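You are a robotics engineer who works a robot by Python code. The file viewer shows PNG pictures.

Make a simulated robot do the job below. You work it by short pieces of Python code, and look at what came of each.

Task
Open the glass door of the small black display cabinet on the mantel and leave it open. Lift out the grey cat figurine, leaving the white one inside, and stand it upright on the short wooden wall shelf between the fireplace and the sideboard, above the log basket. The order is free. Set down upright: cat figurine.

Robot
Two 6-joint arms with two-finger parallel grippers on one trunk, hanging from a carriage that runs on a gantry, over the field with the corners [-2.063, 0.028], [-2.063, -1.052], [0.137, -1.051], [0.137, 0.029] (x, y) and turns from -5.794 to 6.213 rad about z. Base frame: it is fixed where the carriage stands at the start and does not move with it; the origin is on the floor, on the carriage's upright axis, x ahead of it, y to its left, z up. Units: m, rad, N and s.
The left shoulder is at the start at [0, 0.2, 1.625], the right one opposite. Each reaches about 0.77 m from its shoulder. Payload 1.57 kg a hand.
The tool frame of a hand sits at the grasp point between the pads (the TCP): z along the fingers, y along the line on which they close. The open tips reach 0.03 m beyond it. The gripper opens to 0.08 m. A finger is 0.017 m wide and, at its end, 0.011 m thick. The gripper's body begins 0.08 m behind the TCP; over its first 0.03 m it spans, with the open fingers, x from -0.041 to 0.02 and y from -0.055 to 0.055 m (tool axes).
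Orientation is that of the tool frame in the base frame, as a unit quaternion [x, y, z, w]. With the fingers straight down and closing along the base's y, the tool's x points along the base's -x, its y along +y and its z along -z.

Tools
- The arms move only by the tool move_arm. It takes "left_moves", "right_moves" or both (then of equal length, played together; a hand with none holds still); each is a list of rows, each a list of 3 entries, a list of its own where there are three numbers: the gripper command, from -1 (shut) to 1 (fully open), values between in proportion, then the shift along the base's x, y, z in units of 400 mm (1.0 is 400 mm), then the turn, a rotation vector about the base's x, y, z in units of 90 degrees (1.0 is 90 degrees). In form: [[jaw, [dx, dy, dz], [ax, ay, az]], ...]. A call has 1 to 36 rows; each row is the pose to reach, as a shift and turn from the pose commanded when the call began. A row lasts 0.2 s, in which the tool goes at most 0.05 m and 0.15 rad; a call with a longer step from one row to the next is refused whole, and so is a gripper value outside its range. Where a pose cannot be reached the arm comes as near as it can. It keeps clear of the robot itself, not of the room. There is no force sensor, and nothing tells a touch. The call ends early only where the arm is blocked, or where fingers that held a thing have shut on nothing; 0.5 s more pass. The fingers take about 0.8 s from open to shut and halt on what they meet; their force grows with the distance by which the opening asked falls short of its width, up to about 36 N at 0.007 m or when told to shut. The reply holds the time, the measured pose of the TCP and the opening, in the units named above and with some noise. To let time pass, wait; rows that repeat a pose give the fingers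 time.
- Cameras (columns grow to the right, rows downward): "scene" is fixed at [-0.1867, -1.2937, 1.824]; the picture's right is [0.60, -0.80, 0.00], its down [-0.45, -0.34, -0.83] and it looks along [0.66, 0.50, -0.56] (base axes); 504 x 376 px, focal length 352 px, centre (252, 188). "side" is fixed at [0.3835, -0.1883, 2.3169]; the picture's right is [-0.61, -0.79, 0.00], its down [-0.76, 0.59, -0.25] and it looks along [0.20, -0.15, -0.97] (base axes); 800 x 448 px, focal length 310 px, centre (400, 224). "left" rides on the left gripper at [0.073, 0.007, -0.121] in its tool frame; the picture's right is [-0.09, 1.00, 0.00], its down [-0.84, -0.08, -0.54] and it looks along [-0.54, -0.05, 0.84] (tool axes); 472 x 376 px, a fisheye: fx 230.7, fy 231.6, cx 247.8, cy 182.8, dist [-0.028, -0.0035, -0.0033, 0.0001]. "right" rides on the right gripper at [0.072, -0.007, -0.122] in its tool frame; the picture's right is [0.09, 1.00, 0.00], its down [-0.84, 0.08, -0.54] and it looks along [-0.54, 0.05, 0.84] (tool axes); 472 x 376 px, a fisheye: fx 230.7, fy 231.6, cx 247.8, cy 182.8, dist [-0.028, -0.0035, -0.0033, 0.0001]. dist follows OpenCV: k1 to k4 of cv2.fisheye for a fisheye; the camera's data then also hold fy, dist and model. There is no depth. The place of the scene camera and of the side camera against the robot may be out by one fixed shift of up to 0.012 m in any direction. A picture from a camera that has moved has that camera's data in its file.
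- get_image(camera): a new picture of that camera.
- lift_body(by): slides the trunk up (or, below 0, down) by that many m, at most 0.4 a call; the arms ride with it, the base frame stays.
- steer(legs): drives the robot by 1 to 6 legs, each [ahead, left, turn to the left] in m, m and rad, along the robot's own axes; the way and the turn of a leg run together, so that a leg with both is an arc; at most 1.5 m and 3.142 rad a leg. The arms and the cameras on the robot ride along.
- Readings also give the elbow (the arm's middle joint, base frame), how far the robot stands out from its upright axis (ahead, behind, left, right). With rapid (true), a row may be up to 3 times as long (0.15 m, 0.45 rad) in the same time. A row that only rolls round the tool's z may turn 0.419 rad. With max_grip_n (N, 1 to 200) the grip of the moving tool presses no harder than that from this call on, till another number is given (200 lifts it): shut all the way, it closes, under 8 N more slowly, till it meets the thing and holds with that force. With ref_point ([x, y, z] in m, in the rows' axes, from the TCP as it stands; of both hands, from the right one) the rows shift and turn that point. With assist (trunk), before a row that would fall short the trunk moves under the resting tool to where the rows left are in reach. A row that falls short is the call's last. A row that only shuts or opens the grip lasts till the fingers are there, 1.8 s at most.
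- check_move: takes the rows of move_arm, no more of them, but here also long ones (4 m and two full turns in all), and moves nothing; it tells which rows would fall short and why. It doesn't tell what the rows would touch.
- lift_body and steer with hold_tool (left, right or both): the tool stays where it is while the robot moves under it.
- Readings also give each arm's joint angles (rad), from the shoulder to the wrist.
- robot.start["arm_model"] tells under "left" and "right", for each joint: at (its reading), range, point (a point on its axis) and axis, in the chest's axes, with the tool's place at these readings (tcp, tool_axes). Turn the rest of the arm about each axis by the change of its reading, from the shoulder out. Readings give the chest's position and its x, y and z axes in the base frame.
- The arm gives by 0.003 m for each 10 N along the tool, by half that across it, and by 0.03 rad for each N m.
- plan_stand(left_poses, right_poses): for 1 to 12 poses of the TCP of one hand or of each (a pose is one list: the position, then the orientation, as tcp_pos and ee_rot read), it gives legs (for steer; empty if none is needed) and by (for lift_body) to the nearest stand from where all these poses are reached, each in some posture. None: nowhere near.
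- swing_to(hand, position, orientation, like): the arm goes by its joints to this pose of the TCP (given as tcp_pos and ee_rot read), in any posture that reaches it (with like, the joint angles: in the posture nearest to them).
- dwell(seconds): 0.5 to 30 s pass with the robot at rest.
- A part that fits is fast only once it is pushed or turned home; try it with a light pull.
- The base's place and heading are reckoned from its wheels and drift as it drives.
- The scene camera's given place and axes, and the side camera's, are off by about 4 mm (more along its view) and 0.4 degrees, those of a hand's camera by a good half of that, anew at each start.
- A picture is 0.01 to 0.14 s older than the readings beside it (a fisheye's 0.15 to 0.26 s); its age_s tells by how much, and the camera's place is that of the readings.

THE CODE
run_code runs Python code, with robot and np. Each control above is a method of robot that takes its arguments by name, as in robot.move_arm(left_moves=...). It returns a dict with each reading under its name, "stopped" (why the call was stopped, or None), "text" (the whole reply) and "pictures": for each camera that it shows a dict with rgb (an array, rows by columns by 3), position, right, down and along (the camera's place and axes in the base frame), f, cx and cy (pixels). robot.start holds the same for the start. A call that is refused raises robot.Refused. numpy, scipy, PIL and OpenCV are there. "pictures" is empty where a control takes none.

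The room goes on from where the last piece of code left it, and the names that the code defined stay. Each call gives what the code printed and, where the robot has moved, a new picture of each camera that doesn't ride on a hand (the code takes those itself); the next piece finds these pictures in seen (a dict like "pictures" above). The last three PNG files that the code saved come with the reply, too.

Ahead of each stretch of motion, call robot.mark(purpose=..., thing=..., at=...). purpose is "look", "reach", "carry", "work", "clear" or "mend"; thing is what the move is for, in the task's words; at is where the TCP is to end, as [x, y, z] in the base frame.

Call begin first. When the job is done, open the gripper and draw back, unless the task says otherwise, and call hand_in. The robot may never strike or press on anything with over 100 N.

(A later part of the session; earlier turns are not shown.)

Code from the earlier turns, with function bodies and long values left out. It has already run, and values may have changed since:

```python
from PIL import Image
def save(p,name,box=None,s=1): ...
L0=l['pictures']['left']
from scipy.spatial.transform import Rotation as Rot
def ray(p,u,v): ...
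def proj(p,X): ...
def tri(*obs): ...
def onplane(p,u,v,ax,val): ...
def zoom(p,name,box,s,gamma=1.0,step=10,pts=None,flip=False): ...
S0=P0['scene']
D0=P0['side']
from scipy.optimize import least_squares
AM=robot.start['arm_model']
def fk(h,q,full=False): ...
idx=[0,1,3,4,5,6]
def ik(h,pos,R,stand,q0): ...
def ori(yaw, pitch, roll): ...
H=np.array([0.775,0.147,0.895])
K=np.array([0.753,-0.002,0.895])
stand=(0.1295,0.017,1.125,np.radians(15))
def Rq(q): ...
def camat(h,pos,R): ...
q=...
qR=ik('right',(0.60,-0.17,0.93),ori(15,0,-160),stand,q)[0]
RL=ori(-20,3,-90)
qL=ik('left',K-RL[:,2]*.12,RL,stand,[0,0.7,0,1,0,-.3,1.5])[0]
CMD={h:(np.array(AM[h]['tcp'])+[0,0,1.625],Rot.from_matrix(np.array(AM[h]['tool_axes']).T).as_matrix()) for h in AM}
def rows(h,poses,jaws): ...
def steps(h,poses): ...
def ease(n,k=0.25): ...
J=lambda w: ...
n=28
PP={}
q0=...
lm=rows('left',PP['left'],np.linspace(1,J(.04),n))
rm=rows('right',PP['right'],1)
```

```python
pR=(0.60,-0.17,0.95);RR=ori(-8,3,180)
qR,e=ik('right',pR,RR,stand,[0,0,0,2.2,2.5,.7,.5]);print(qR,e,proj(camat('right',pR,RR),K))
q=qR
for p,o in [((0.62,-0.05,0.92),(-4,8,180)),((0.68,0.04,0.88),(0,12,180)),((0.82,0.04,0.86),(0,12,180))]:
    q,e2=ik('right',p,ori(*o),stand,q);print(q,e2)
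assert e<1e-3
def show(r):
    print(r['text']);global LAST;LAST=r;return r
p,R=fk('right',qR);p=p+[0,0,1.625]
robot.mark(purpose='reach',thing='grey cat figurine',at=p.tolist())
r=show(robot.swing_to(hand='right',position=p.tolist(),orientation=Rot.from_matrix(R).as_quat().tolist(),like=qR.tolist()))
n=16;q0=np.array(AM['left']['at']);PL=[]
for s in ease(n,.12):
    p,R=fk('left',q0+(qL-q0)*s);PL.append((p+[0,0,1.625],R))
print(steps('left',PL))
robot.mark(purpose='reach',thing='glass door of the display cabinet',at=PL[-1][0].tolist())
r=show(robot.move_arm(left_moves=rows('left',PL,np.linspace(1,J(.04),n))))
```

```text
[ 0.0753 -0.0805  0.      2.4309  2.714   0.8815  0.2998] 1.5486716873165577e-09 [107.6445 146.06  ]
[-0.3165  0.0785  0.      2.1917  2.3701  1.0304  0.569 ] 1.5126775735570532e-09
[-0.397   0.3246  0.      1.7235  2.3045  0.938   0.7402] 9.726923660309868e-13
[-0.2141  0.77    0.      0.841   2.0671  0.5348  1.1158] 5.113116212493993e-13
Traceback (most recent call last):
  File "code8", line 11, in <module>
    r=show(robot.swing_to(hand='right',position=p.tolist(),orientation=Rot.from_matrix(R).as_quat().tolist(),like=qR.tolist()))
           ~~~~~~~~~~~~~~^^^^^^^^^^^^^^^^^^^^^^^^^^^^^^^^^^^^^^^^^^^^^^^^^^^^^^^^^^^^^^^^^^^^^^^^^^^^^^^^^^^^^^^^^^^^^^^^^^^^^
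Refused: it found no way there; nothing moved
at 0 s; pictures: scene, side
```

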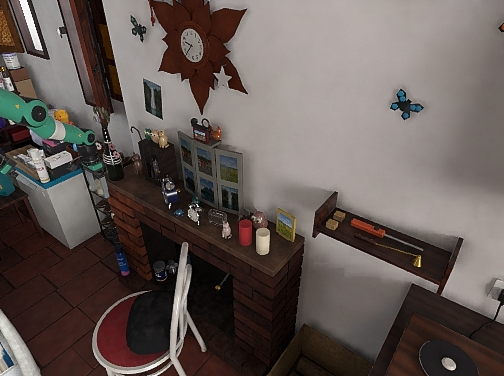

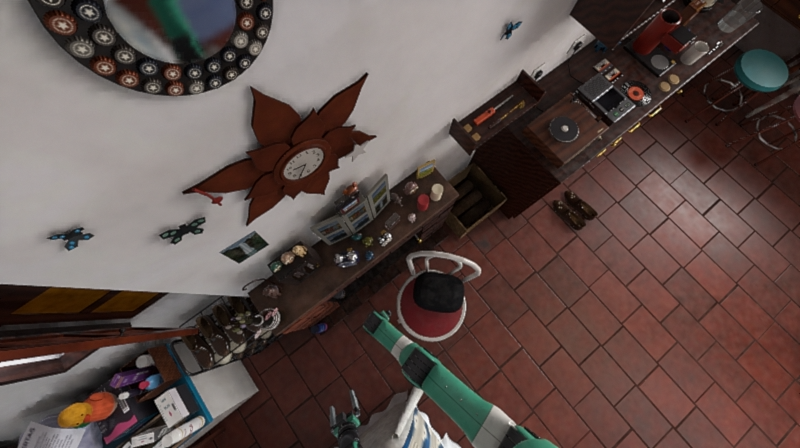

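```python
q0=np.array(AM['right']['at'])
def bow(qa,qb):
    ps=np.array([fk('right',qa+(qb-qa)*s)[0] for s in np.linspace(0,1,41)])
    d=ps[-1]-ps[0];d/=np.linalg.norm(d);v=ps-ps[0]
    return np.linalg.norm(v-np.outer(v@d,d),axis=1).max(),ps[:,2].min()-min(ps[0,2],ps[-1,2]),ps[::8]
print(bow(q0,qR))
qU=qR.copy();qU[4]-=np.pi;qU[5]*=-1;qU[6]-=np.pi
print(qU,bow(q0,qU))
for f in (.6,.7,.8):print(f,q0+(qR-q0)*f,bow(q0,q0+(qR-q0)*f)[:2])
```

```text
(np.float64(0.23176095772452399), np.float64(0.0), array([[ 0.387 , -0.0896, -0.5883],
       [ 0.5208, -0.0243, -0.5067],
       [ 0.591 , -0.0742, -0.3456],
       [ 0.5618, -0.1952, -0.2185],
       [ 0.4823, -0.2931, -0.1759],
       [ 0.4061, -0.3024, -0.175 ]]))
[ 0.0753 -0.0805  0.      2.4309 -0.4276 -0.8815 -2.8418] (np.float64(0.12690406192920542), np.float64(0.0), array([[ 0.387 , -0.0896, -0.5883],
       [ 0.4628, -0.1185, -0.5589],
       [ 0.5091, -0.1608, -0.495 ],
       [ 0.5175, -0.2108, -0.4034],
       [ 0.4832, -0.2609, -0.2932],
       [ 0.406 , -0.3023, -0.1749]]))
0.6 [-0.0656  0.2477  0.      1.5466  1.6284  0.1449  0.2906] (np.float64(0.14450427667158383), np.float64(0.0))
0.7 [-0.0304  0.1657  0.      1.7676  1.8998  0.3291  0.2929] (np.float64(0.17550347880584008), np.float64(0.0))
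0.8 [0.0048 0.0836 0.     1.9887 2.1712 0.5132 0.2952] (np.float64(0.20107422316096635), np.float64(0.0))
at 0 s; pictures: none, as the robot has not moved
```

```python
qM=np.array([0.05,0.02,0,1.85,1.9,0.35,0.6]);print(bow(q0,qM)[:2])
p,R=fk('right',qM);p=p+[0,0,1.625];R=Rot.from_matrix(R).as_matrix()
robot.mark(purpose='reach',thing='grey cat figurine',at=p.tolist())
r=show(robot.swing_to(hand='right',position=p.tolist(),orientation=Rot.from_matrix(R).as_quat().tolist(),like=qM.tolist()))
CMD['right']=(p,R)
n=16;PL=[];PR=[];ql0=np.array(AM['left']['at'])
for s in ease(n,.12):
    p,R=fk('left',ql0+(qL-ql0)*s);PL.append((p+[0,0,1.625],R))
    p,R=fk('right',qM+(qR-qM)*s);PR.append((p+[0,0,1.625],R))
print(steps('left',PL),steps('right',PR))
lm=rows('left',PL,np.linspace(1,J(.04),n));rm=rows('right',PR,1)
c=robot.check_move(left_moves=lm,right_moves=rm)['text'];print(c)
if 'fall short' not in c:
    robot.mark(purpose='reach',thing='glass door of the display cabinet',at=PL[-1][0].tolist())
    r=show(robot.move_arm(left_moves=lm,right_moves=rm))
    CMD['left']=PL[-1];CMD['right']=PR[-1]
```

```text
(np.float64(0.17276382069243307), np.float64(0.0))
Traceback (most recent call last):
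  File "code10", line 4, in <module>
    r=show(robot.swing_to(hand='right',position=p.tolist(),orientation=Rot.from_matrix(R).as_quat().tolist(),like=qM.tolist()))
           ~~~~~~~~~~~~~~^^^^^^^^^^^^^^^^^^^^^^^^^^^^^^^^^^^^^^^^^^^^^^^^^^^^^^^^^^^^^^^^^^^^^^^^^^^^^^^^^^^^^^^^^^^^^^^^^^^^^
Refused: it found no way there; nothing moved
at 0 s; pictures: scene, side
```

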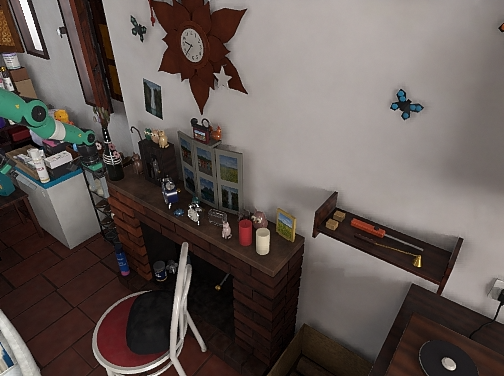

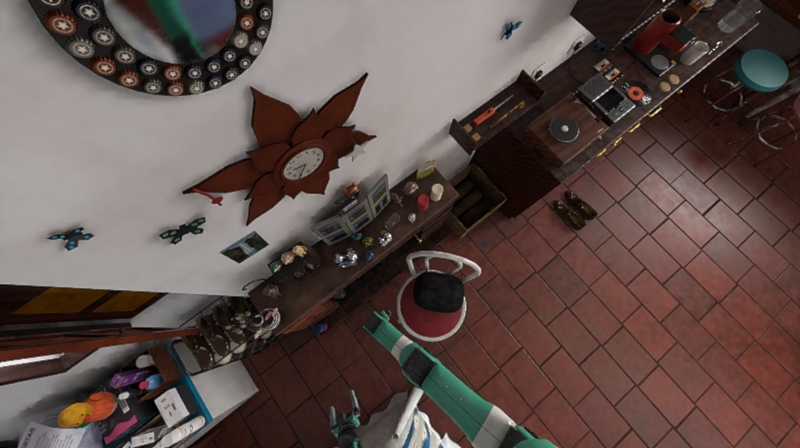

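```python
def jpath(h,qs,ns):
    out=[]
    for qa,qb,n in zip(qs,qs[1:],ns):
        for s in np.arange(1,n+1)/n:
            p,R=fk(h,np.array(qa)+(np.array(qb)-np.array(qa))*s);out.append((p+[0,0,1.625],R))
    return out
for name,qs,ns in [('flip',[q0,qR],[30]),('unflip',[q0,qU],[30]),
   ('slowflip',[q0,q0+[0,-.03,0,.07,0,.1,0],qR],[4,30]),
   ('big',[q0,q0+[0,-.2,0,.45,0,0,0],qR],[2,30]),
   ('slow2',[q0,q0+[0,-.014,0,.033,0,.1,0],q0+[0,-.1,0,.25,0,.1,0],qR],[2,3,28])]:
    P=jpath('right',qs,ns);print(name,steps('right',P),robot.check_move(right_moves=rows('right',P,1))['text'])
```

```text
flip (np.float64(0.03171239853442575), 0.14576879451472904) right hand would fall short: row 25 (row 25: joint 4 at its end (1 is at the shoulder); short by 0.016 m and 5.952 rad; another posture of the arm reaches the last pose; with assist the robot looks for a place from which the rows are in reach)
unflip (np.float64(0.025977449743577897), 0.11208208842533063) every row is in reach
slowflip (np.float64(0.030674708394900014), 0.14214087870920414) right hand would fall short: row 29 (row 29: joint 4 at its end (1 is at the shoulder); short by 0.016 m and 5.952 rad; another posture of the arm reaches the last pose; with assist the robot looks for a place from which the rows are in reach)
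big (np.float64(0.030707572579607836), 0.1381200259059442) right hand would fall short: row 27 (row 27: joint 4 at its end (1 is at the shoulder); short by 0.015 m and 5.969 rad; another posture of the arm reaches the last pose; with assist the robot looks for a place from which the rows are in reach)
slow2 (np.float64(0.032284073128495745), 0.14870559330422692) right hand would fall short: row 28 (row 28: joint 4 at its end (1 is at the shoulder); short by 0.017 m and 5.952 rad; another posture of the arm reaches the last pose; with assist the robot looks for a place from which the rows are in reach)
at 0 s; pictures: scene, side
```

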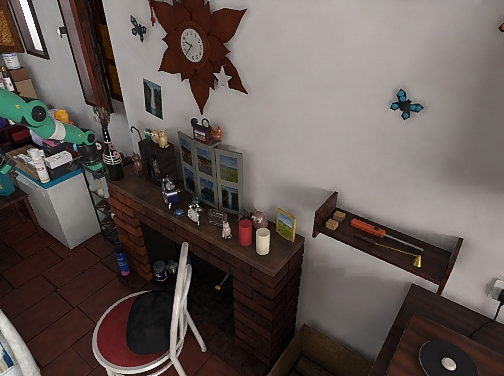

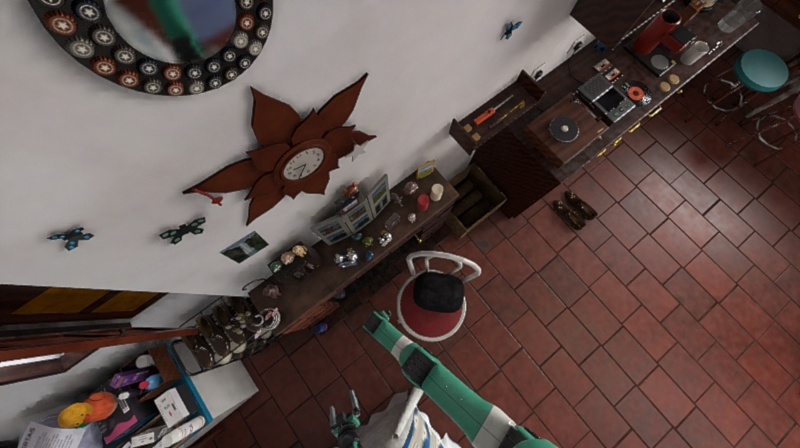

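```python
qU,e=ik('right',(0.60,-0.17,0.95),ori(-4,0,-172),stand,qU);print(qU,e)
n=25
PL=jpath('left',[AM['left']['at'],qL],[n]);PR=jpath('right',[q0,qU],[n])
print(steps('left',PL),steps('right',PR))
lm=rows('left',PL,np.linspace(1,J(.04),n));rm=rows('right',PR,1)
c=robot.check_move(left_moves=lm,right_moves=rm)['text'];print(c)
if 'fall short' not in c:
    robot.mark(purpose='reach',thing='glass door of the display cabinet',at=(K-RL[:,2]*.12).tolist())
    r=show(robot.move_arm(left_moves=lm,right_moves=rm))
    CMD['left']=PL[-1];CMD['right']=PR[-1]
    if not r['stopped']:
        r=show(robot.steer(legs=[[0.131,0,0.262]]))
```

```text
[ 0.152  -0.1209  0.      2.4109 -0.269  -0.7372 -2.8007] 2.195215993146894e-08
(np.float64(0.02432002400340448), 0.07472276711452105) (np.float64(0.03151160675373205), 0.13810028384885772)
left hand would fall short: row 24, 25 (row 24: the arm would meet the other arm; short by 0.008 m and 0.017 rad; another posture of the arm reaches the last pose; with assist the robot looks for a place from which the rows are in reach)
right hand would fall short: row 4, 5, 6, 7, 8, 9, 10, 11, 12, 13, 14, 15, 16, 17, 18, 19, 20, 21, 22, 23, 24, 25 (row 4: joint 3 at its end (1 is at the shoulder); short by 0.008 m and 0.07 rad; another posture of the arm reaches the last pose; with assist the robot looks for a place from which the rows are in reach)
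at 0 s; pictures: scene, side
```

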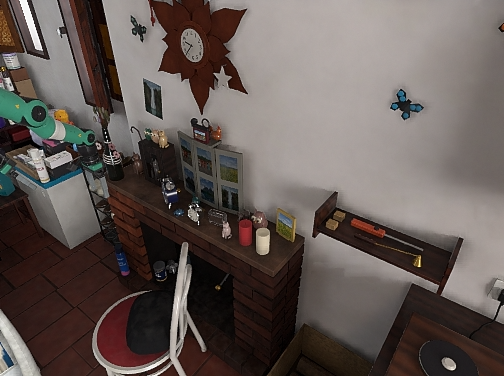

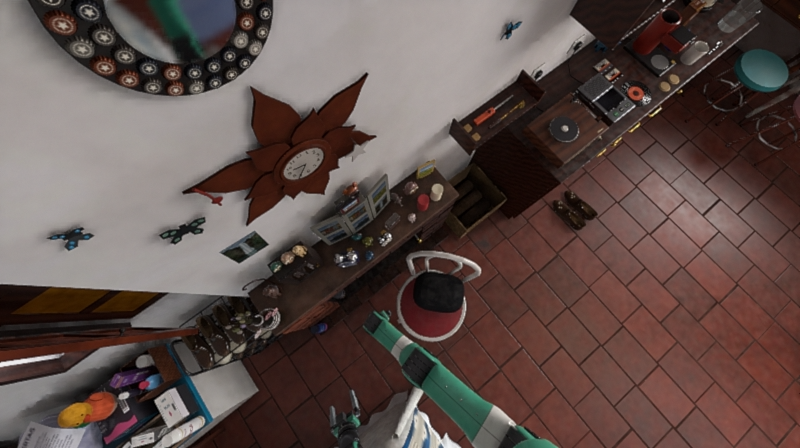

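```python
def rpath(n,b=0.5):
    out=[]
    for s in ease(n,.1):
        qi=q0+(qU-q0)*s
        qi[1]+=b*s*(1-s)**6*2
        qi[5]+=0.05*np.sin(np.pi*s)
        p,R=fk('right',qi);out.append((p+[0,0,1.625],R))
    return out
for n in (27,28,30):
  for b in (0.3,.5,.7):
    PR=rpath(n,b);PL=[(lambda a:(a[0]+[0,0,1.625],a[1]))(fk('left',np.array(AM['left']['at'])*(1-s)+qL*s)) for s in ease(n,.1)]
    print(n,b,steps('right',PR),robot.check_move(left_moves=rows('left',PL,0),right_moves=rows('right',PR,1))['text'])
```

```text
27 0.3 (np.float64(0.0302308824833308), 0.13861676589954297) every row is in reach
27 0.5 (np.float64(0.030230747707254958), 0.14033559470276105) every row is in reach
27 0.7 (np.float64(0.03522742463812349), 0.14267801371603347) every row is in reach
28 0.3 (np.float64(0.02924326019016681), 0.13373911782299208) every row is in reach
28 0.5 (np.float64(0.029243163198848864), 0.13601291629874446) every row is in reach
28 0.7 (np.float64(0.03397667980252161), 0.13856906501491603) every row is in reach
30 0.3 (np.float64(0.027447582655948842), 0.12539572145430405) every row is in reach
30 0.5 (np.float64(0.027447531642442503), 0.12820598677769757) every row is in reach
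30 0.7 (np.float64(0.03126931186280999), 0.13114398222469711) every row is in reach
at 0 s; pictures: scene, side
```

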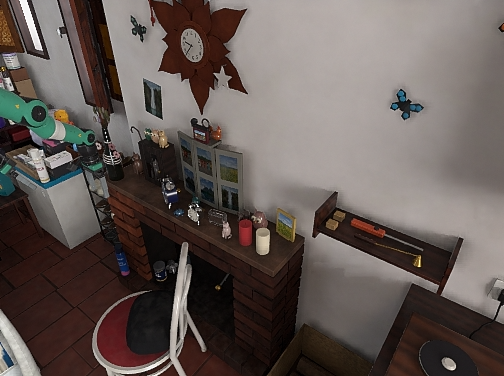

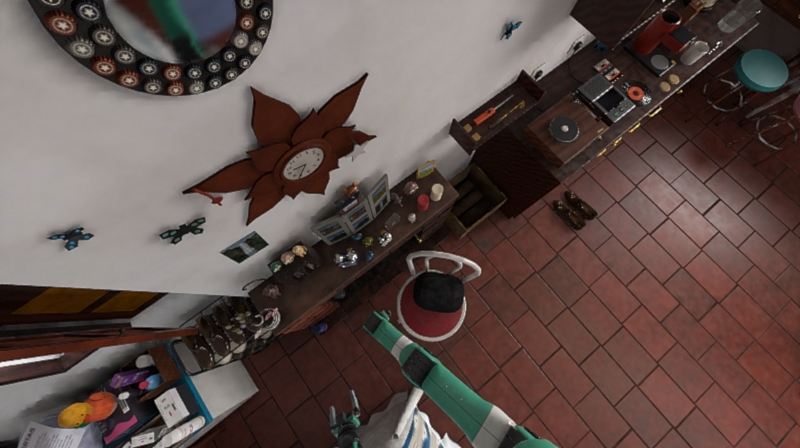

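```python
n=27;PR=rpath(n,.6);PL=[(lambda a:(a[0]+[0,0,1.625],a[1]))(fk('left',np.array(AM['left']['at'])*(1-s)+qL*s)) for s in ease(n,.1)]
lm=rows('left',PL,np.linspace(1,J(.04),n));rm=rows('right',PR,1)
robot.mark(purpose='reach',thing='glass door of the display cabinet',at=(K-RL[:,2]*.12).tolist())
r=show(robot.move_arm(left_moves=lm,right_moves=rm))
CMD['left']=PL[-1];CMD['right']=PR[-1]
if not r['stopped'] and np.linalg.norm(np.array(r['right_tcp_pos'])-PR[-1][0])<.01:
    r=show(robot.steer(legs=[[0.131,0,0.262]]))
```

```text
time_s: 1.9
left_tcp_pos: [0.3165, 0.162, 1.0794]
left_ee_rot: [-0.087, 0.937, -0.08, 0.33]
left_opening: 0.0742
left_joint angles: [-0.094, -0.278, 0.0, 1.686, 0.045, -0.719, 0.258]
left_elbow: [-0.0509, 0.2047, 1.3263]
right_tcp_pos: [0.4899, -0.1005, 1.0846]
right_ee_rot: [-0.205, 0.965, -0.015, 0.161]
right_opening: 0.08
right_joint angles: [-0.216, 0.909, 0.0, 0.021, -0.058, -0.607, -0.161]
right_elbow: [0.2562, -0.1446, 1.463]
right hand out of reach, approached as far as the arm can: row 6 (row 6: joint 3 at its end (1 is at the shoulder); short by 0.017 m and 0.14 rad)
left joints allow a turn about the tool's z of: [3.142, -2.618]
right joints allow a turn about the tool's z of: [3.142, -2.793]
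trunk travel left (down, up): [-0.624, 0.012]
robot x, y, heading: [0.0021, 0.0014, 0.008]
stands out: [0.526, 0.106, 0.268, 0.275]
chest position: [0.0006, -0.0007, 1.6248]
chest axes: [[1.0, 0.0, 0.0], [0.0, 1.0, 0.0], [0.0, 0.0, 1.0]]
at 2 s; pictures: scene, side
```

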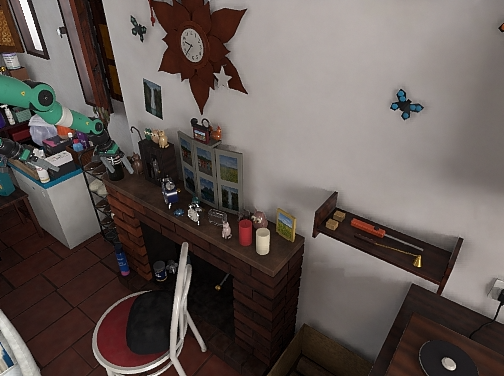

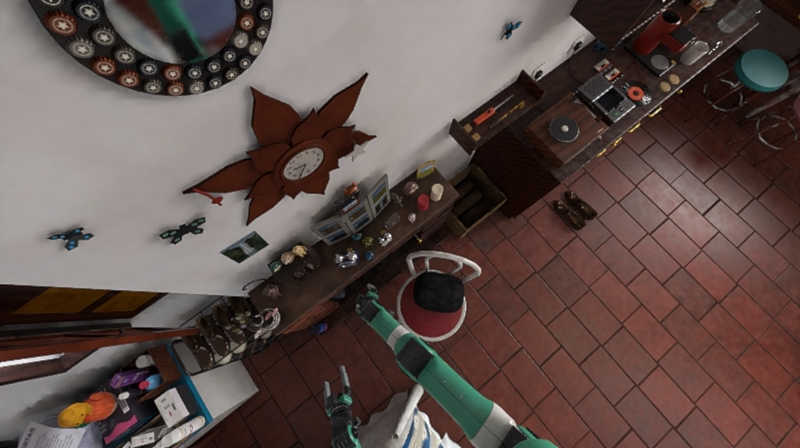

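```python
CMD['left']=PL[5];print(PL[5][0])
CMD['right']=(np.array(r['right_tcp_pos']),Rq(r['right_ee_rot']))
p,R=PR[-1]
robot.mark(purpose='reach',thing='grey cat figurine',at=p.tolist())
r=show(robot.swing_to(hand='right',position=p.tolist(),orientation=Rot.from_matrix(R).as_quat().tolist(),like=qU.tolist()))
CMD['right']=PR[-1]
```

```text
[0.3182 0.1621 1.0801]
Traceback (most recent call last):
  File "code15", line 5, in <module>
    r=show(robot.swing_to(hand='right',position=p.tolist(),orientation=Rot.from_matrix(R).as_quat().tolist(),like=qU.tolist()))
           ~~~~~~~~~~~~~~^^^^^^^^^^^^^^^^^^^^^^^^^^^^^^^^^^^^^^^^^^^^^^^^^^^^^^^^^^^^^^^^^^^^^^^^^^^^^^^^^^^^^^^^^^^^^^^^^^^^^
Refused: it found no way there; nothing moved
at 2 s; pictures: scene, side
```

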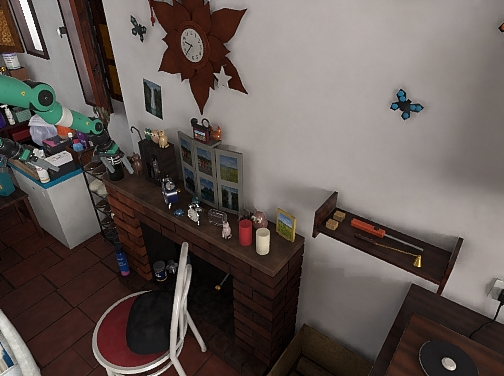

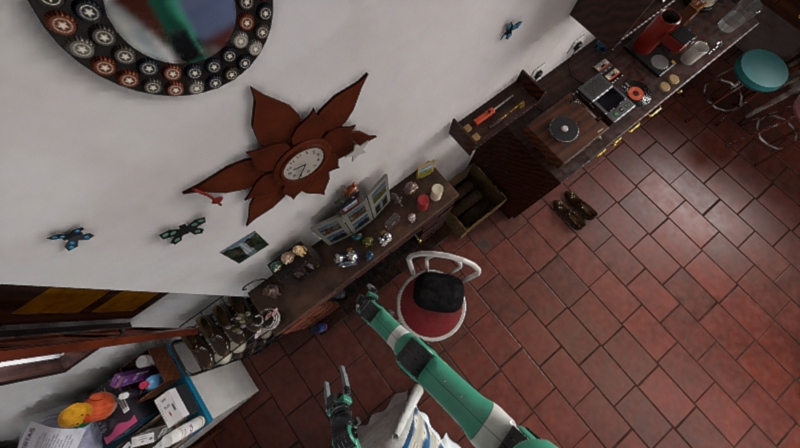

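```python
qc=np.array(LAST['right_joint angles']);ok=False
for f in (.8,.6,.45,.3,.2):
    qt=qc+(qU-qc)*f;p,R=fk('right',qt);p=p+[0,0,1.625]
    for like in (qt.tolist(),):
        try:
            robot.mark(purpose='reach',thing='grey cat figurine',at=p.tolist())
            r=show(robot.swing_to(hand='right',position=p.tolist(),orientation=Rot.from_matrix(R).as_quat().tolist(),like=like));ok=True;CMD['right']=(p,R)
        except robot.Refused as ex: print(f,p,qt,ex)
    if ok:break
```

```text
time_s: 5.3
left_tcp_pos: [0.3166, 0.162, 1.0795]
left_ee_rot: [-0.088, 0.937, -0.078, 0.33]
left_opening: 0.0742
left_joint angles: [-0.094, -0.278, 0.0, 1.686, 0.047, -0.717, 0.257]
left_elbow: [-0.0509, 0.2047, 1.3263]
right_tcp_pos: [0.4975, -0.2713, 1.342]
right_ee_rot: [0.713, -0.339, 0.6, -0.13]
right_opening: 0.08
right_joint angles: [0.079, 0.086, 0.0, 1.934, -0.227, -0.714, -2.274]
right_elbow: [0.0592, -0.205, 1.3283]
trunk travel left (down, up): [-0.624, 0.012]
robot x, y, heading: [0.0021, 0.0014, 0.008]
stands out: [0.542, 0.106, 0.268, 0.321]
chest position: [0.0006, -0.0007, 1.6247]
chest axes: [[1.0, 0.0, 0.0], [0.0, 1.0, 0.0], [0.0, 0.0, 1.0]]
at 5 s; pictures: scene, side
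```

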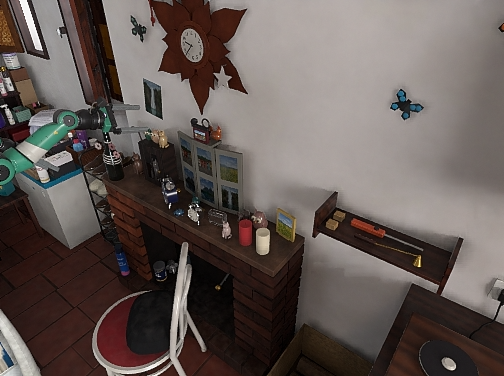

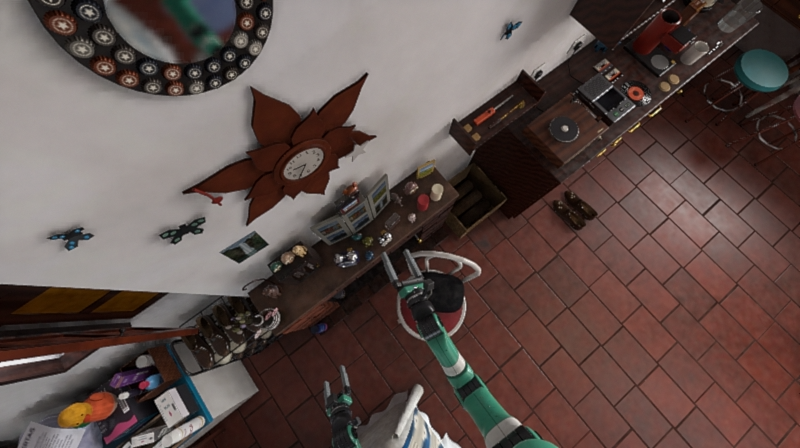

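```python
n=13;ql0=np.array(LAST['left_joint angles']);qr0=np.array(LAST['right_joint angles']);PL=[];PR=[]
for s in ease(n,.15):
    p,R=fk('left',ql0+(qL-ql0)*s);PL.append((p+[0,0,1.625],R))
    p,R=fk('right',qr0+(qU-qr0)*s);PR.append((p+[0,0,1.625],R))
print(steps('left',PL),steps('right',PR))
lm=rows('left',PL,np.linspace(J(.072),J(.04),n));rm=rows('right',PR,1)
c=robot.check_move(left_moves=lm,right_moves=rm)['text'];print(c)
assert 'fall short' not in c
robot.mark(purpose='reach',thing='glass door of the display cabinet',at=(K-RL[:,2]*.12).tolist())
r=show(robot.move_arm(left_moves=lm,right_moves=rm))
CMD['left']=PL[-1];CMD['right']=PR[-1]
assert np.linalg.norm(np.array(r['right_tcp_pos'])-PR[-1][0])<.01 and np.linalg.norm(np.array(r['left_tcp_pos'])-PL[-1][0])<.01
r=show(robot.steer(legs=[[0.131,0,0.262]]))
assert not r['stopped']
r=show(robot.lift_body(by=-0.35))
def hands():
    l=robot.get_image(camera='left')['pictures']['left'];r=robot.get_image(camera='right')['pictures']['right']
    return l,r
import time
time.sleep(.3)
L1,R1=hands()
Image.fromarray(np.hstack([L1['rgb'],R1['rgb']])).resize((1888,752),Image.BICUBIC).save('c.png')
```

```text
(np.float64(0.04438247351808835), 0.13393011185631262) (np.float64(0.013778471002093529), 0.05206417958371726)
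every row is in reach
time_s: 8.7
left_tcp_pos: [0.5005, -0.11, 1.4005]
left_ee_rot: [-0.335, 0.643, -0.611, 0.317]
left_opening: 0.04
left_joint angles: [-0.52, 0.351, 0.0, 1.621, 0.204, -0.463, 1.384]
left_elbow: [0.1147, 0.1321, 1.353]
right_tcp_pos: [0.4066, -0.3009, 1.4494]
right_ee_rot: [0.686, -0.167, 0.705, 0.068]
right_opening: 0.08
right_joint angles: [0.143, -0.122, 0.0, 2.41, -0.288, -0.737, -2.786]
right_elbow: [-0.0029, -0.1943, 1.3213]
left joints allow a turn about the tool's z of: [4.363, -1.571]
right joints allow a turn about the tool's z of: [5.76, -0.175]
trunk travel left (down, up): [-0.624, 0.012]
robot x, y, heading: [0.0021, 0.0014, 0.008]
stands out: [0.531, 0.094, 0.286, 0.361]
chest position: [0.0006, -0.0007, 1.6247]
chest axes: [[1.0, 0.0, 0.0], [0.0, 1.0, 0.0], [0.0, 0.0, 1.0]]
time_s: 10.3
left_tcp_pos: [0.6435, 0.0385, 1.4]
left_ee_rot: [-0.416, 0.594, -0.565, 0.393]
left_opening: 0.04
left_joint angles: [-0.52, 0.349, 0.0, 1.621, 0.208, -0.459, 1.381]
left_elbow: [0.2138, 0.1781, 1.3503]
right_tcp_pos: [0.602, -0.1692, 1.4504]
right_ee_rot: [0.702, -0.078, 0.707, -0.023]
right_opening: 0.08
right_joint angles: [0.143, -0.12, 0.0, 2.409, -0.29, -0.738, -2.784]
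right_elbow: [0.1757, -0.1774, 1.3192]
trunk travel left (down, up): [-0.624, 0.012]
robot x, y, heading: [0.1316, 0.0177, 0.259]
stands out: [0.531, 0.094, 0.286, 0.361]
chest position: [0.1313, 0.0172, 1.625]
chest axes: [[0.9664, 0.257, -0.0001], [-0.257, 0.9664, 0.0], [0.0001, 0.0, 1.0]]
time_s: 15.1
left_tcp_pos: [0.6441, 0.0402, 1.0523]
left_ee_rot: [-0.416, 0.594, -0.565, 0.394]
left_opening: 0.04
left_joint angles: [-0.52, 0.349, 0.0, 1.625, 0.206, -0.463, 1.384]
left_elbow: [0.2106, 0.1762, 1.0022]
right_tcp_pos: [0.6035, -0.1691, 1.1016]
right_ee_rot: [0.702, -0.076, 0.708, -0.023]
right_opening: 0.08
right_joint angles: [0.143, -0.119, 0.0, 2.412, -0.286, -0.742, -2.787]
right_elbow: [0.1806, -0.1777, 0.9683]
trunk travel left (down, up): [-0.274, 0.362]
robot x, y, heading: [0.1312, 0.0129, 0.262]
stands out: [0.531, 0.094, 0.286, 0.361]
chest position: [0.1327, 0.0175, 1.2747]
chest axes: [[0.9663, 0.2574, 0.0], [-0.2574, 0.9663, 0.0], [0.0, 0.0, 1.0]]
at 15 s; pictures: scene, side, c.png
```

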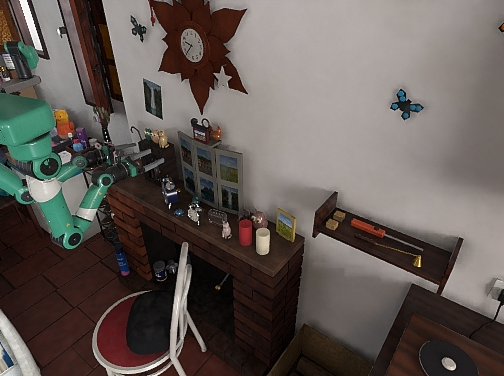

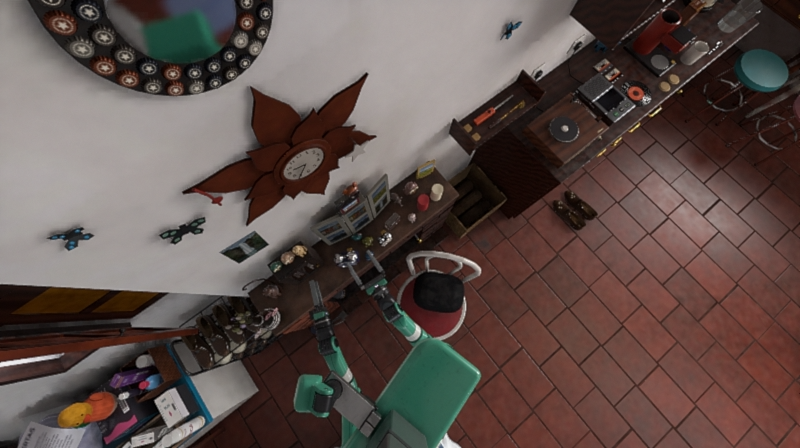

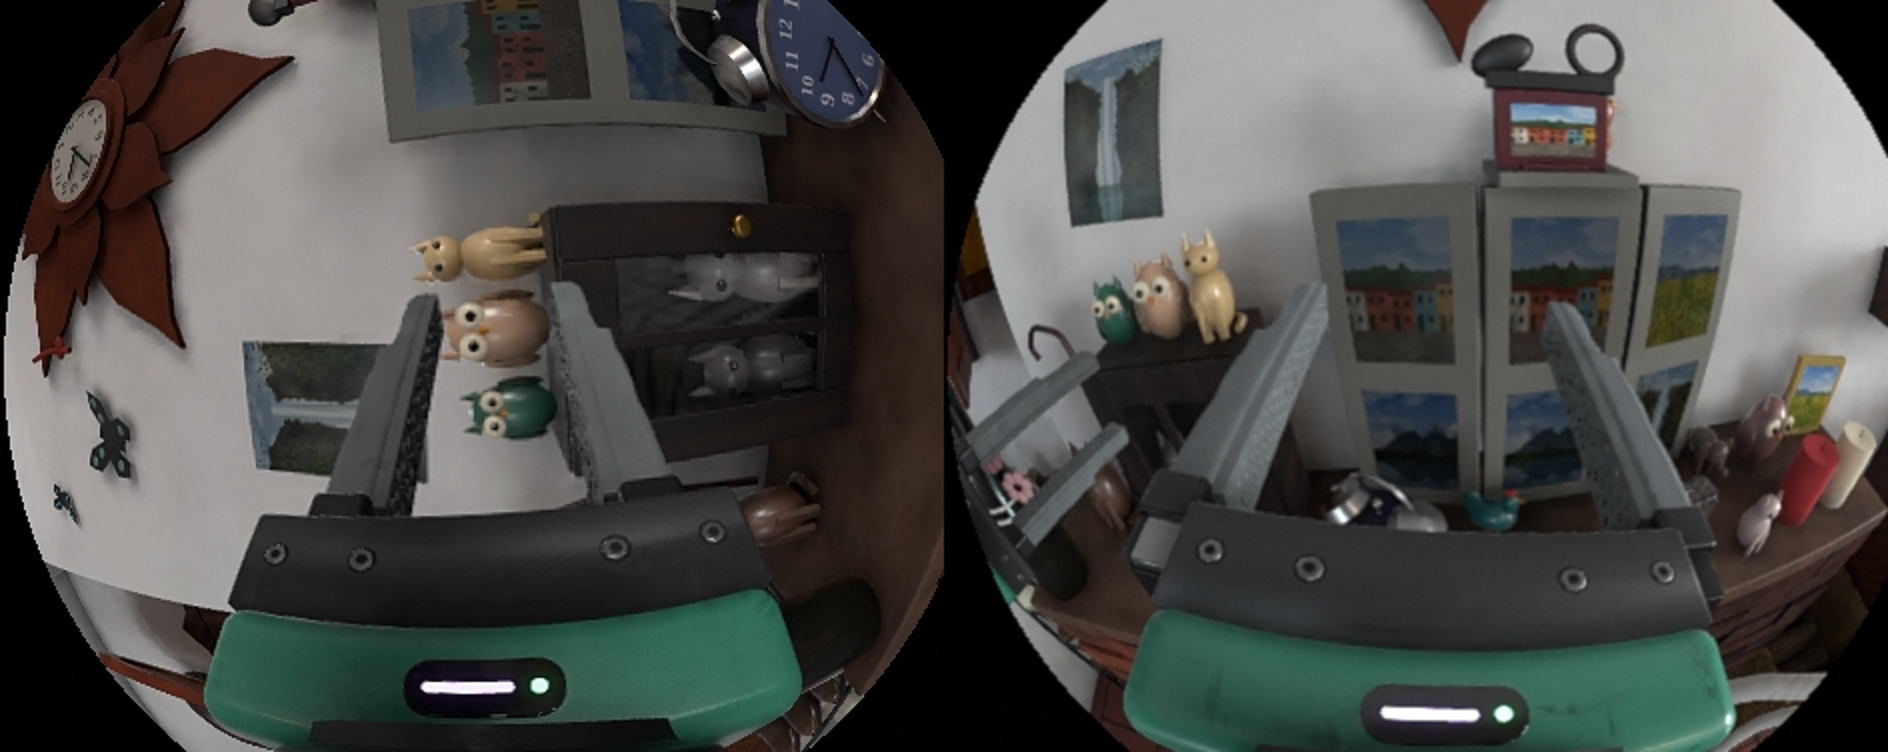

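```python
r=show(robot.lift_body(by=-0.15))
time.sleep(.3)
L2,R2=hands()
def both(l,r,name='c.png',g=.75):
    a=np.hstack([l['rgb'],r['rgb']]);a=(255*(a/255.)**g).astype(np.uint8)
    Image.fromarray(a).resize((1888,752),Image.BICUBIC).save(name)
both(L2,R2)
zoom(L1,'a.png',(260,85,440,250),6,.6)
zoom(L2,'b.png',(130,80,370,250),6,.6)
```

```text
time_s: 17.4
left_tcp_pos: [0.6438, 0.0395, 0.9013]
left_ee_rot: [-0.416, 0.594, -0.565, 0.394]
left_opening: 0.04
left_joint angles: [-0.52, 0.349, 0.0, 1.623, 0.206, -0.461, 1.384]
left_elbow: [0.2109, 0.1777, 0.8508]
right_tcp_pos: [0.602, -0.1697, 0.9508]
right_ee_rot: [0.702, -0.076, 0.708, -0.024]
right_opening: 0.08
right_joint angles: [0.143, -0.119, 0.0, 2.41, -0.288, -0.74, -2.786]
right_elbow: [0.1802, -0.1756, 0.8213]
trunk travel left (down, up): [-0.124, 0.512]
robot x, y, heading: [0.1312, 0.0129, 0.262]
stands out: [0.531, 0.094, 0.286, 0.361]
chest position: [0.132, 0.0176, 1.1244]
chest axes: [[0.9663, 0.2574, 0.0001], [-0.2574, 0.9663, 0.0], [-0.0001, 0.0, 1.0]]
at 17 s; pictures: scene, side, c.png, a.png, b.png
```

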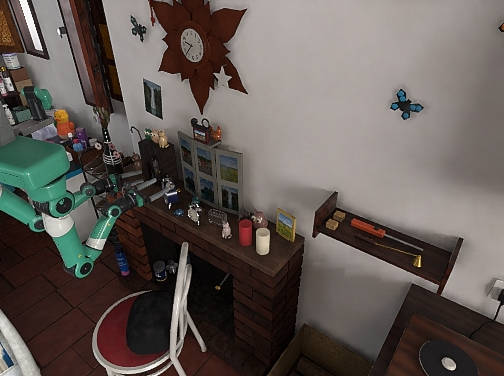

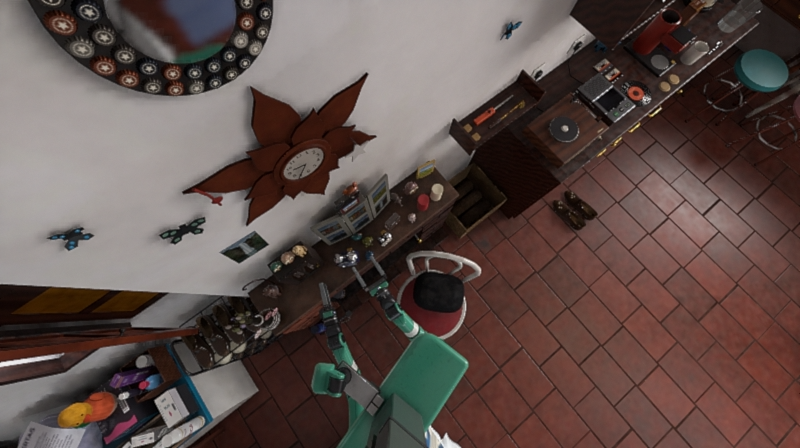

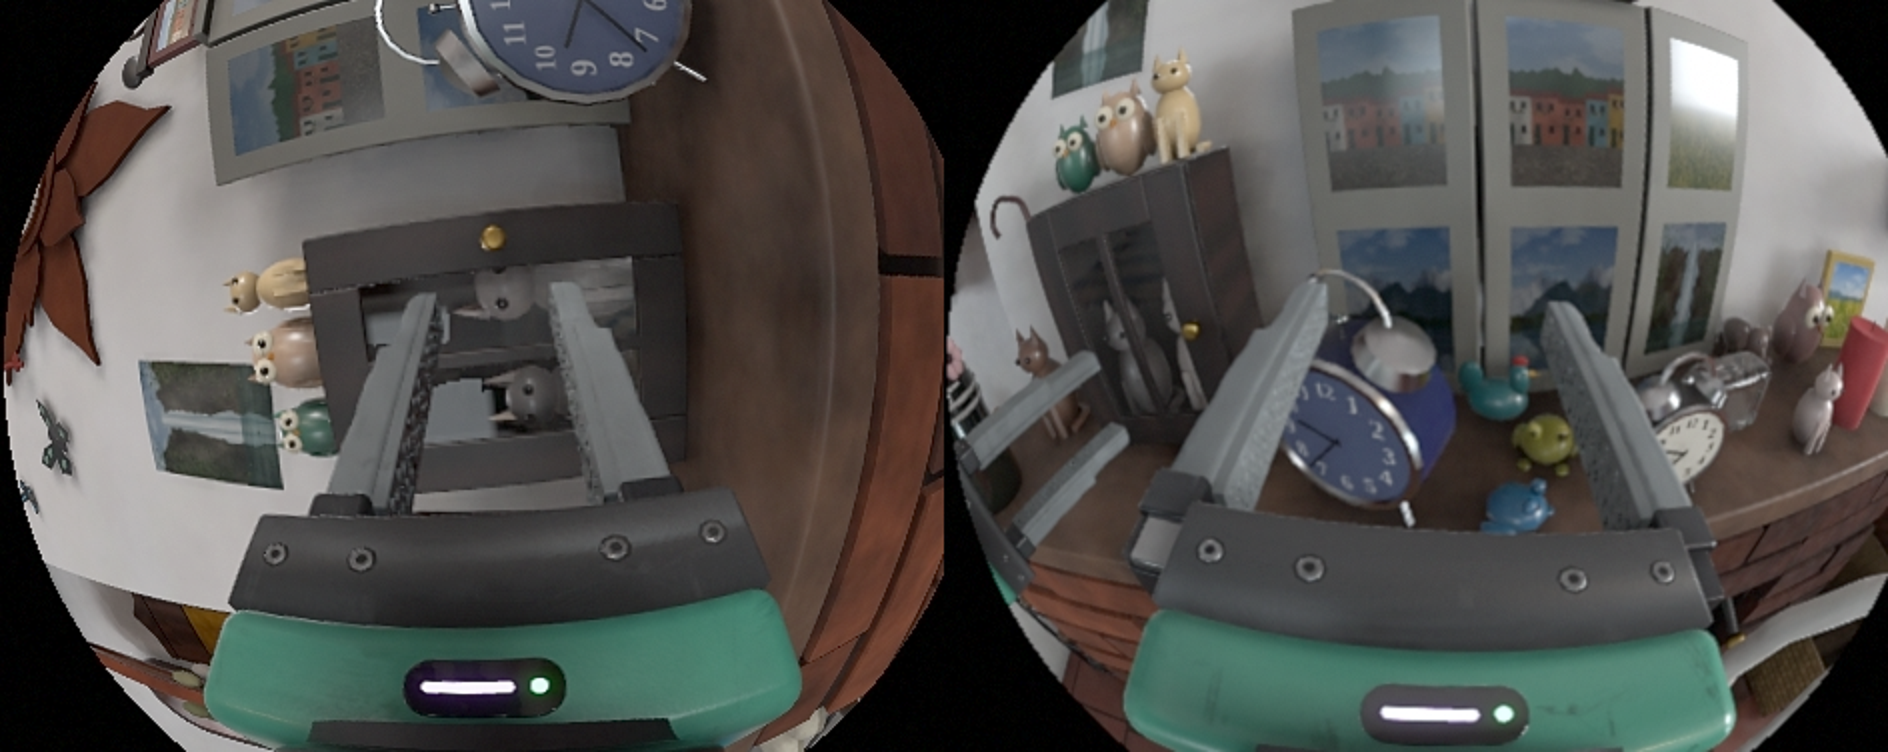

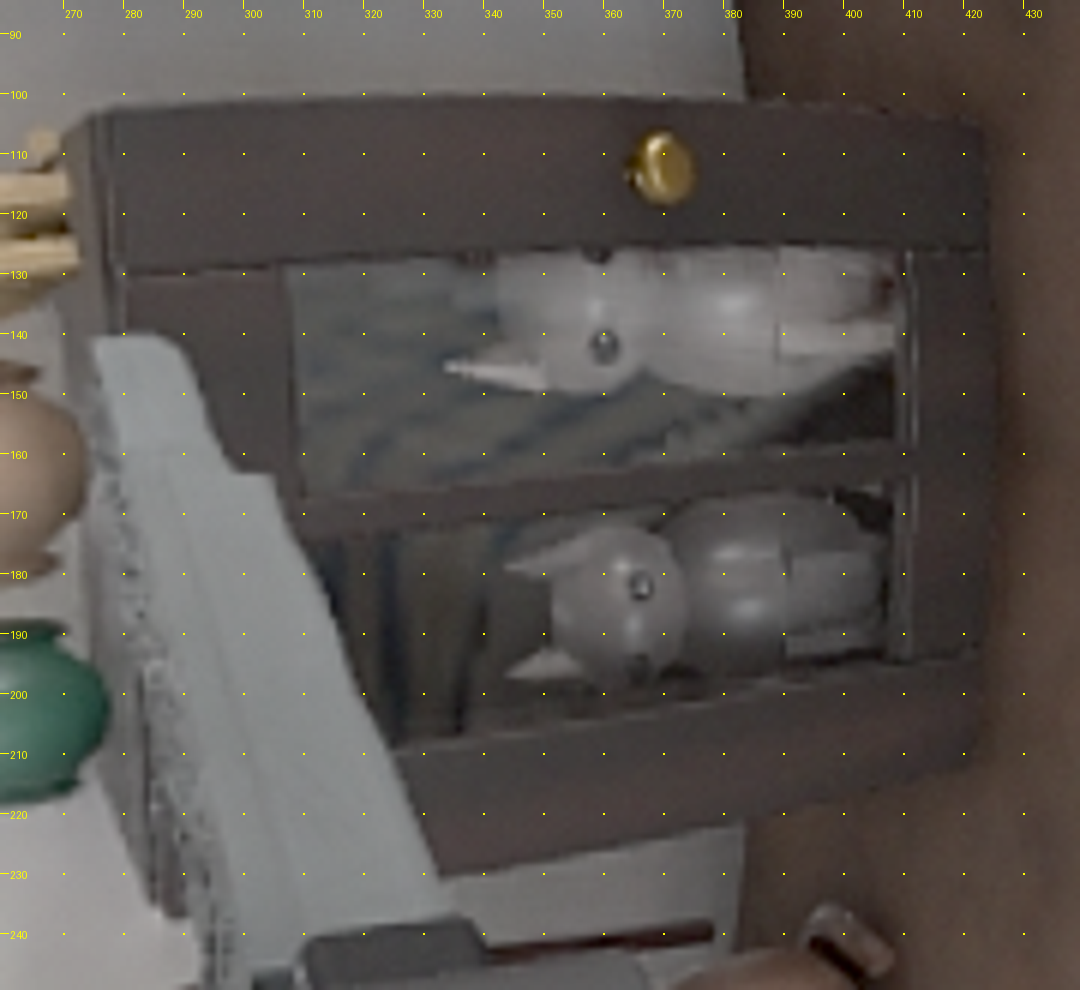

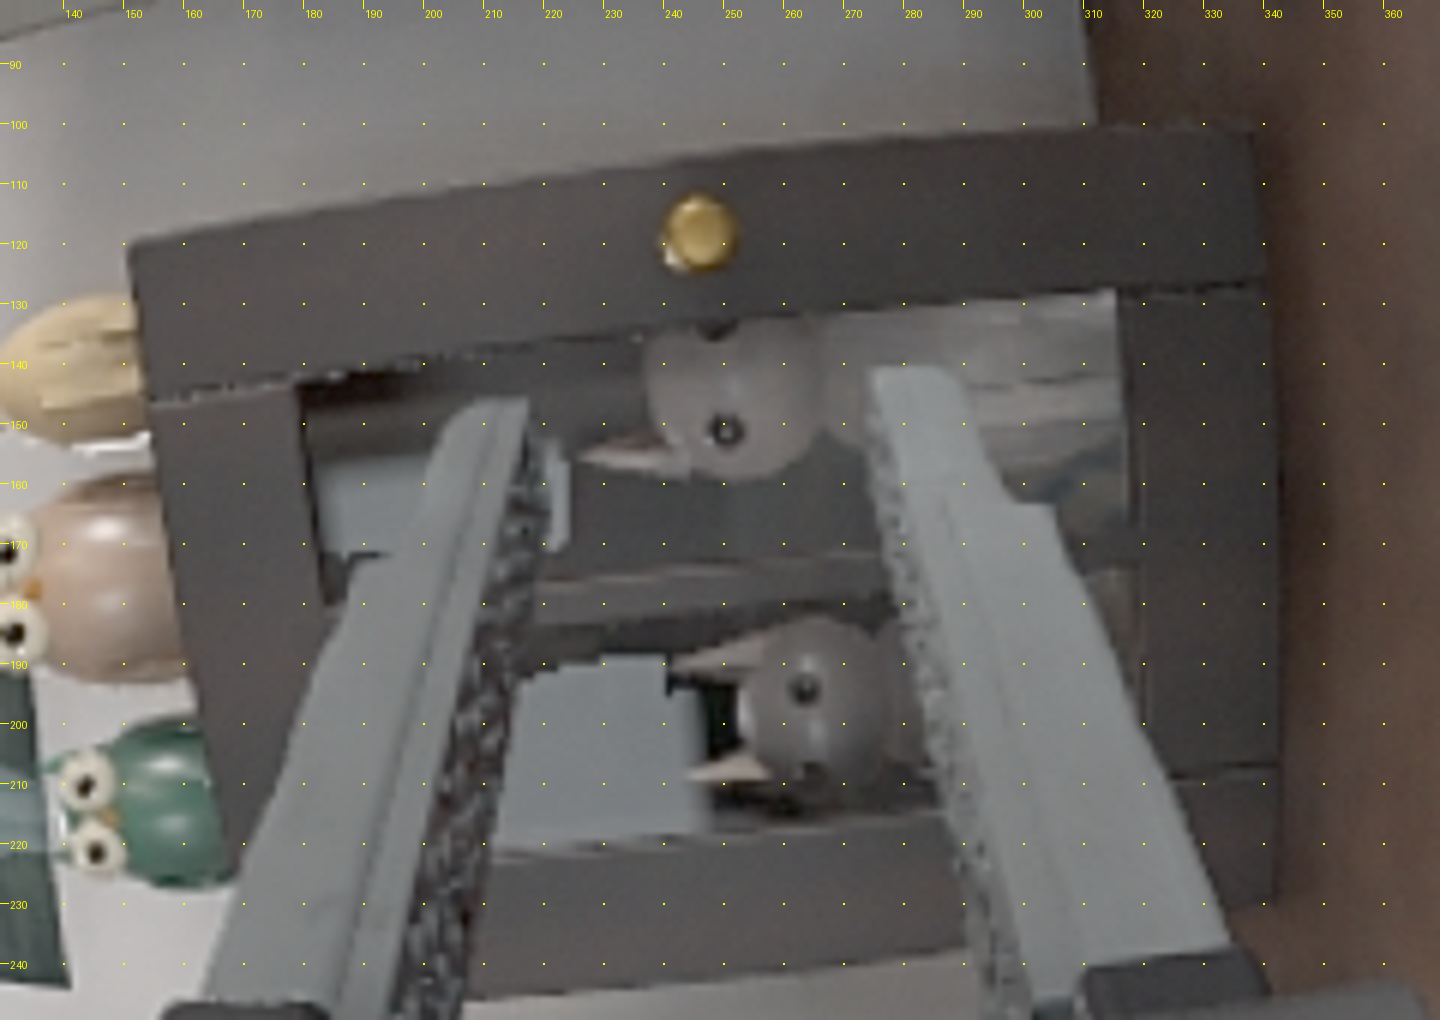

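```python
zoom(R2,'a.png',(0,60,170,250),6,.6)
print('knob',tri((L1,369.8,112.3),(L2,246,118),(R2,123,164.3)),tri((L1,369.8,112.3),(L2,246,118)))
for n,a,b in [('door top right',(278,102.7),(151,119.7)),('door bot right',(423,105.5),(338,101)),('glass top right',(307,128),(179,143)),('glass bot right',(411.5,126),(315.5,127.5)),('stile joint bot',(424,126.3),(340,126.7)),('door bot left',(422.5,211),(342,229.5)),('left joint bot',(424,194),(342.5,206.5)),
 ('grey eyeR',(366,182),(263.5,194.3)),('grey eyeL',(365.5,195.5),(264.5,208)),('grey earR',(343,179),(241,190.3)),('grey earL',(343.5,196.7),(243.7,208.5)),('grey head',(363,185.5),(267,197.5)),('white eye',(360,142),(250.5,151)),('white ear',(333,145.3),(225.5,155.3))]:
    print(n,tri((L1,*a),(L2,*b)))
print(L2['position'],R2['position'])
```

```text
knob (array([ 0.7517, -0.0007,  0.8969]), [0.0011, 0.0017, 0.0016]) (array([ 0.7566, -0.0016,  0.8953]), [0.0003, 0.0003])
door top right (array([ 0.7676, -0.0168,  1.0084]), [0.0004, 0.0004])
door bot right (array([ 0.7697, -0.0165,  0.7811]), [0.0004, 0.0004])
glass top right (array([0.7693, 0.0157, 0.9765]), [0.0005, 0.0005])
glass bot right (array([0.7652, 0.015 , 0.8156]), [0.0005, 0.0005])
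stile joint bot (array([0.7714, 0.0152, 0.7808]), [0.0002, 0.0002])
door bot left (array([0.7639, 0.1466, 0.7833]), [0.0007, 0.0007])
left joint bot (array([0.7671, 0.1176, 0.7821]), [0.0014, 0.0014])
grey eyeR (array([0.7964, 0.096 , 0.882 ]), [0.0002, 0.0002])
grey eyeL (array([0.7965, 0.1158, 0.8822]), [0.0005, 0.0005])
grey earR (array([0.8163, 0.0926, 0.9116]), [0.0002, 0.0002])
grey earL (array([0.8163, 0.1199, 0.9107]), [0.0003, 0.0003])
grey head (array([0.8158, 0.1066, 0.8762]), [0.0003, 0.0003])
white eye (array([0.7924, 0.0376, 0.8934]), [0.0001, 0.0001])
white ear (array([0.8137, 0.0417, 0.927 ]), [0.0002, 0.0002])
[0.5041 0.0131 0.8995] [ 0.4795 -0.1625  1.0232]
at 17 s; pictures: a.png
```

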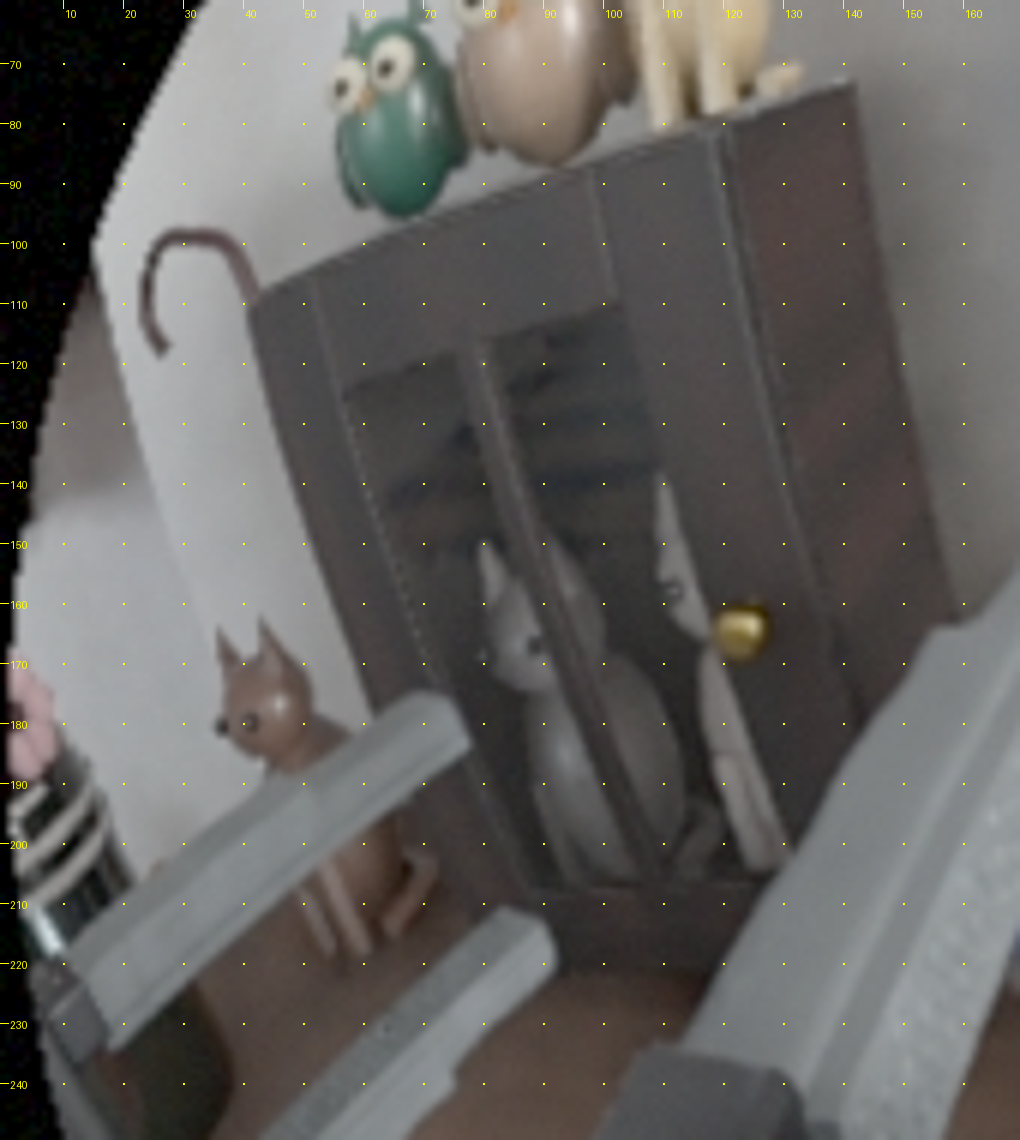

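```python
def meas(h,n=6):
    ps=[];qs=[]
    for i in range(n):
        r=robot.get_image(camera=h);ps.append(r[h+'_tcp_pos']);qs.append(r[h+'_ee_rot'])
    return np.mean(ps,0),Rot.from_quat(qs).mean().as_matrix()
r_=robot.get_image(camera='left');print(r_.keys())
for h in ('left','right'):
    CMD[h]=meas(h) if 'left_tcp_pos' in r_ else (np.array(LAST[h+'_tcp_pos']),Rq(LAST[h+'_ee_rot']))
    print(CMD[h])
from scipy.spatial.transform import Slerp
def line(a,b,n,k=.25):
    sl=Slerp([0,1],Rot.from_matrix([a[1],b[1]]))
    return [(a[0]+(np.array(b[0])-a[0])*s,sl(min(s,1)).as_matrix()) for s in ease(n,k)]
def go(left=None,right=None,lj=None,rj=None,**kw):
    a={}
    if left is not None:a['left_moves']=rows('left',left,lj)
    if right is not None:a['right_moves']=rows('right',right,rj)
    c=robot.check_move(**a)['text']
    assert 'fall short' not in c,c
    r=show(robot.move_arm(**a,**kw))
    if left is not None:CMD['left']=left[-1]
    if right is not None:CMD['right']=right[-1]
    print('cmd',CMD['left'][0],CMD['right'][0])
    time.sleep(.3)
    return r
K=np.array([0.756,-0.001,0.8955]);RL=ori(-18,2,-90)
tgt=K-RL[:,2]*0.058
robot.mark(purpose='reach',thing='knob of the glass door',at=(K-RL[:,2]*0.025).tolist())
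go(left=line(CMD['left'],(tgt,RL),5),lj=J(.032))
L3,R3=hands();both(L3,R3)
zoom(L3,'a.png',(190,90,300,190),9,.6)
zoom(R3,'b.png',(70,125,160,215),10,.6)
```

```text
dict_keys(['stopped', 'text', 'taken', 'pictures'])
(array([0.6438, 0.0395, 0.9013]), array([[-0.3436, -0.049 ,  0.9378],
       [-0.9391,  0.0158, -0.3433],
       [ 0.002 , -0.9987, -0.0514]]))
(array([ 0.602 , -0.1697,  0.9508]), array([[-0.0137, -0.0727,  0.9973],
       [-0.1406, -0.9873, -0.0739],
       [ 0.99  , -0.1413,  0.0033]]))
time_s: 19.1
left_tcp_pos: [0.7016, 0.0176, 0.8968]
left_ee_rot: [-0.421, 0.583, -0.562, 0.409]
left_opening: 0.032
left_joint angles: [-0.553, 0.557, 0.0, 1.236, 0.086, -0.258, 1.487]
left_elbow: [0.2597, 0.154, 0.8875]
right_tcp_pos: [0.6032, -0.1696, 0.9505]
right_ee_rot: [0.702, -0.076, 0.707, -0.024]
right_opening: 0.08
right_joint angles: [0.143, -0.12, 0.0, 2.409, -0.29, -0.737, -2.784]
right_elbow: [0.1806, -0.175, 0.8207]
left joints allow a turn about the tool's z of: [4.538, -1.571]
trunk travel left (down, up): [-0.124, 0.512]
robot x, y, heading: [0.1312, 0.0129, 0.262]
stands out: [0.581, 0.094, 0.286, 0.361]
chest position: [0.132, 0.0176, 1.1243]
chest axes: [[0.9663, 0.2574, 0.0], [-0.2574, 0.9663, 0.0], [0.0, 0.0, 1.0]]
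cmd [0.7009 0.0169 0.8975] [ 0.602  -0.1697  0.9508]
at 19 s; pictures: scene, side, c.png, a.png, b.png
```

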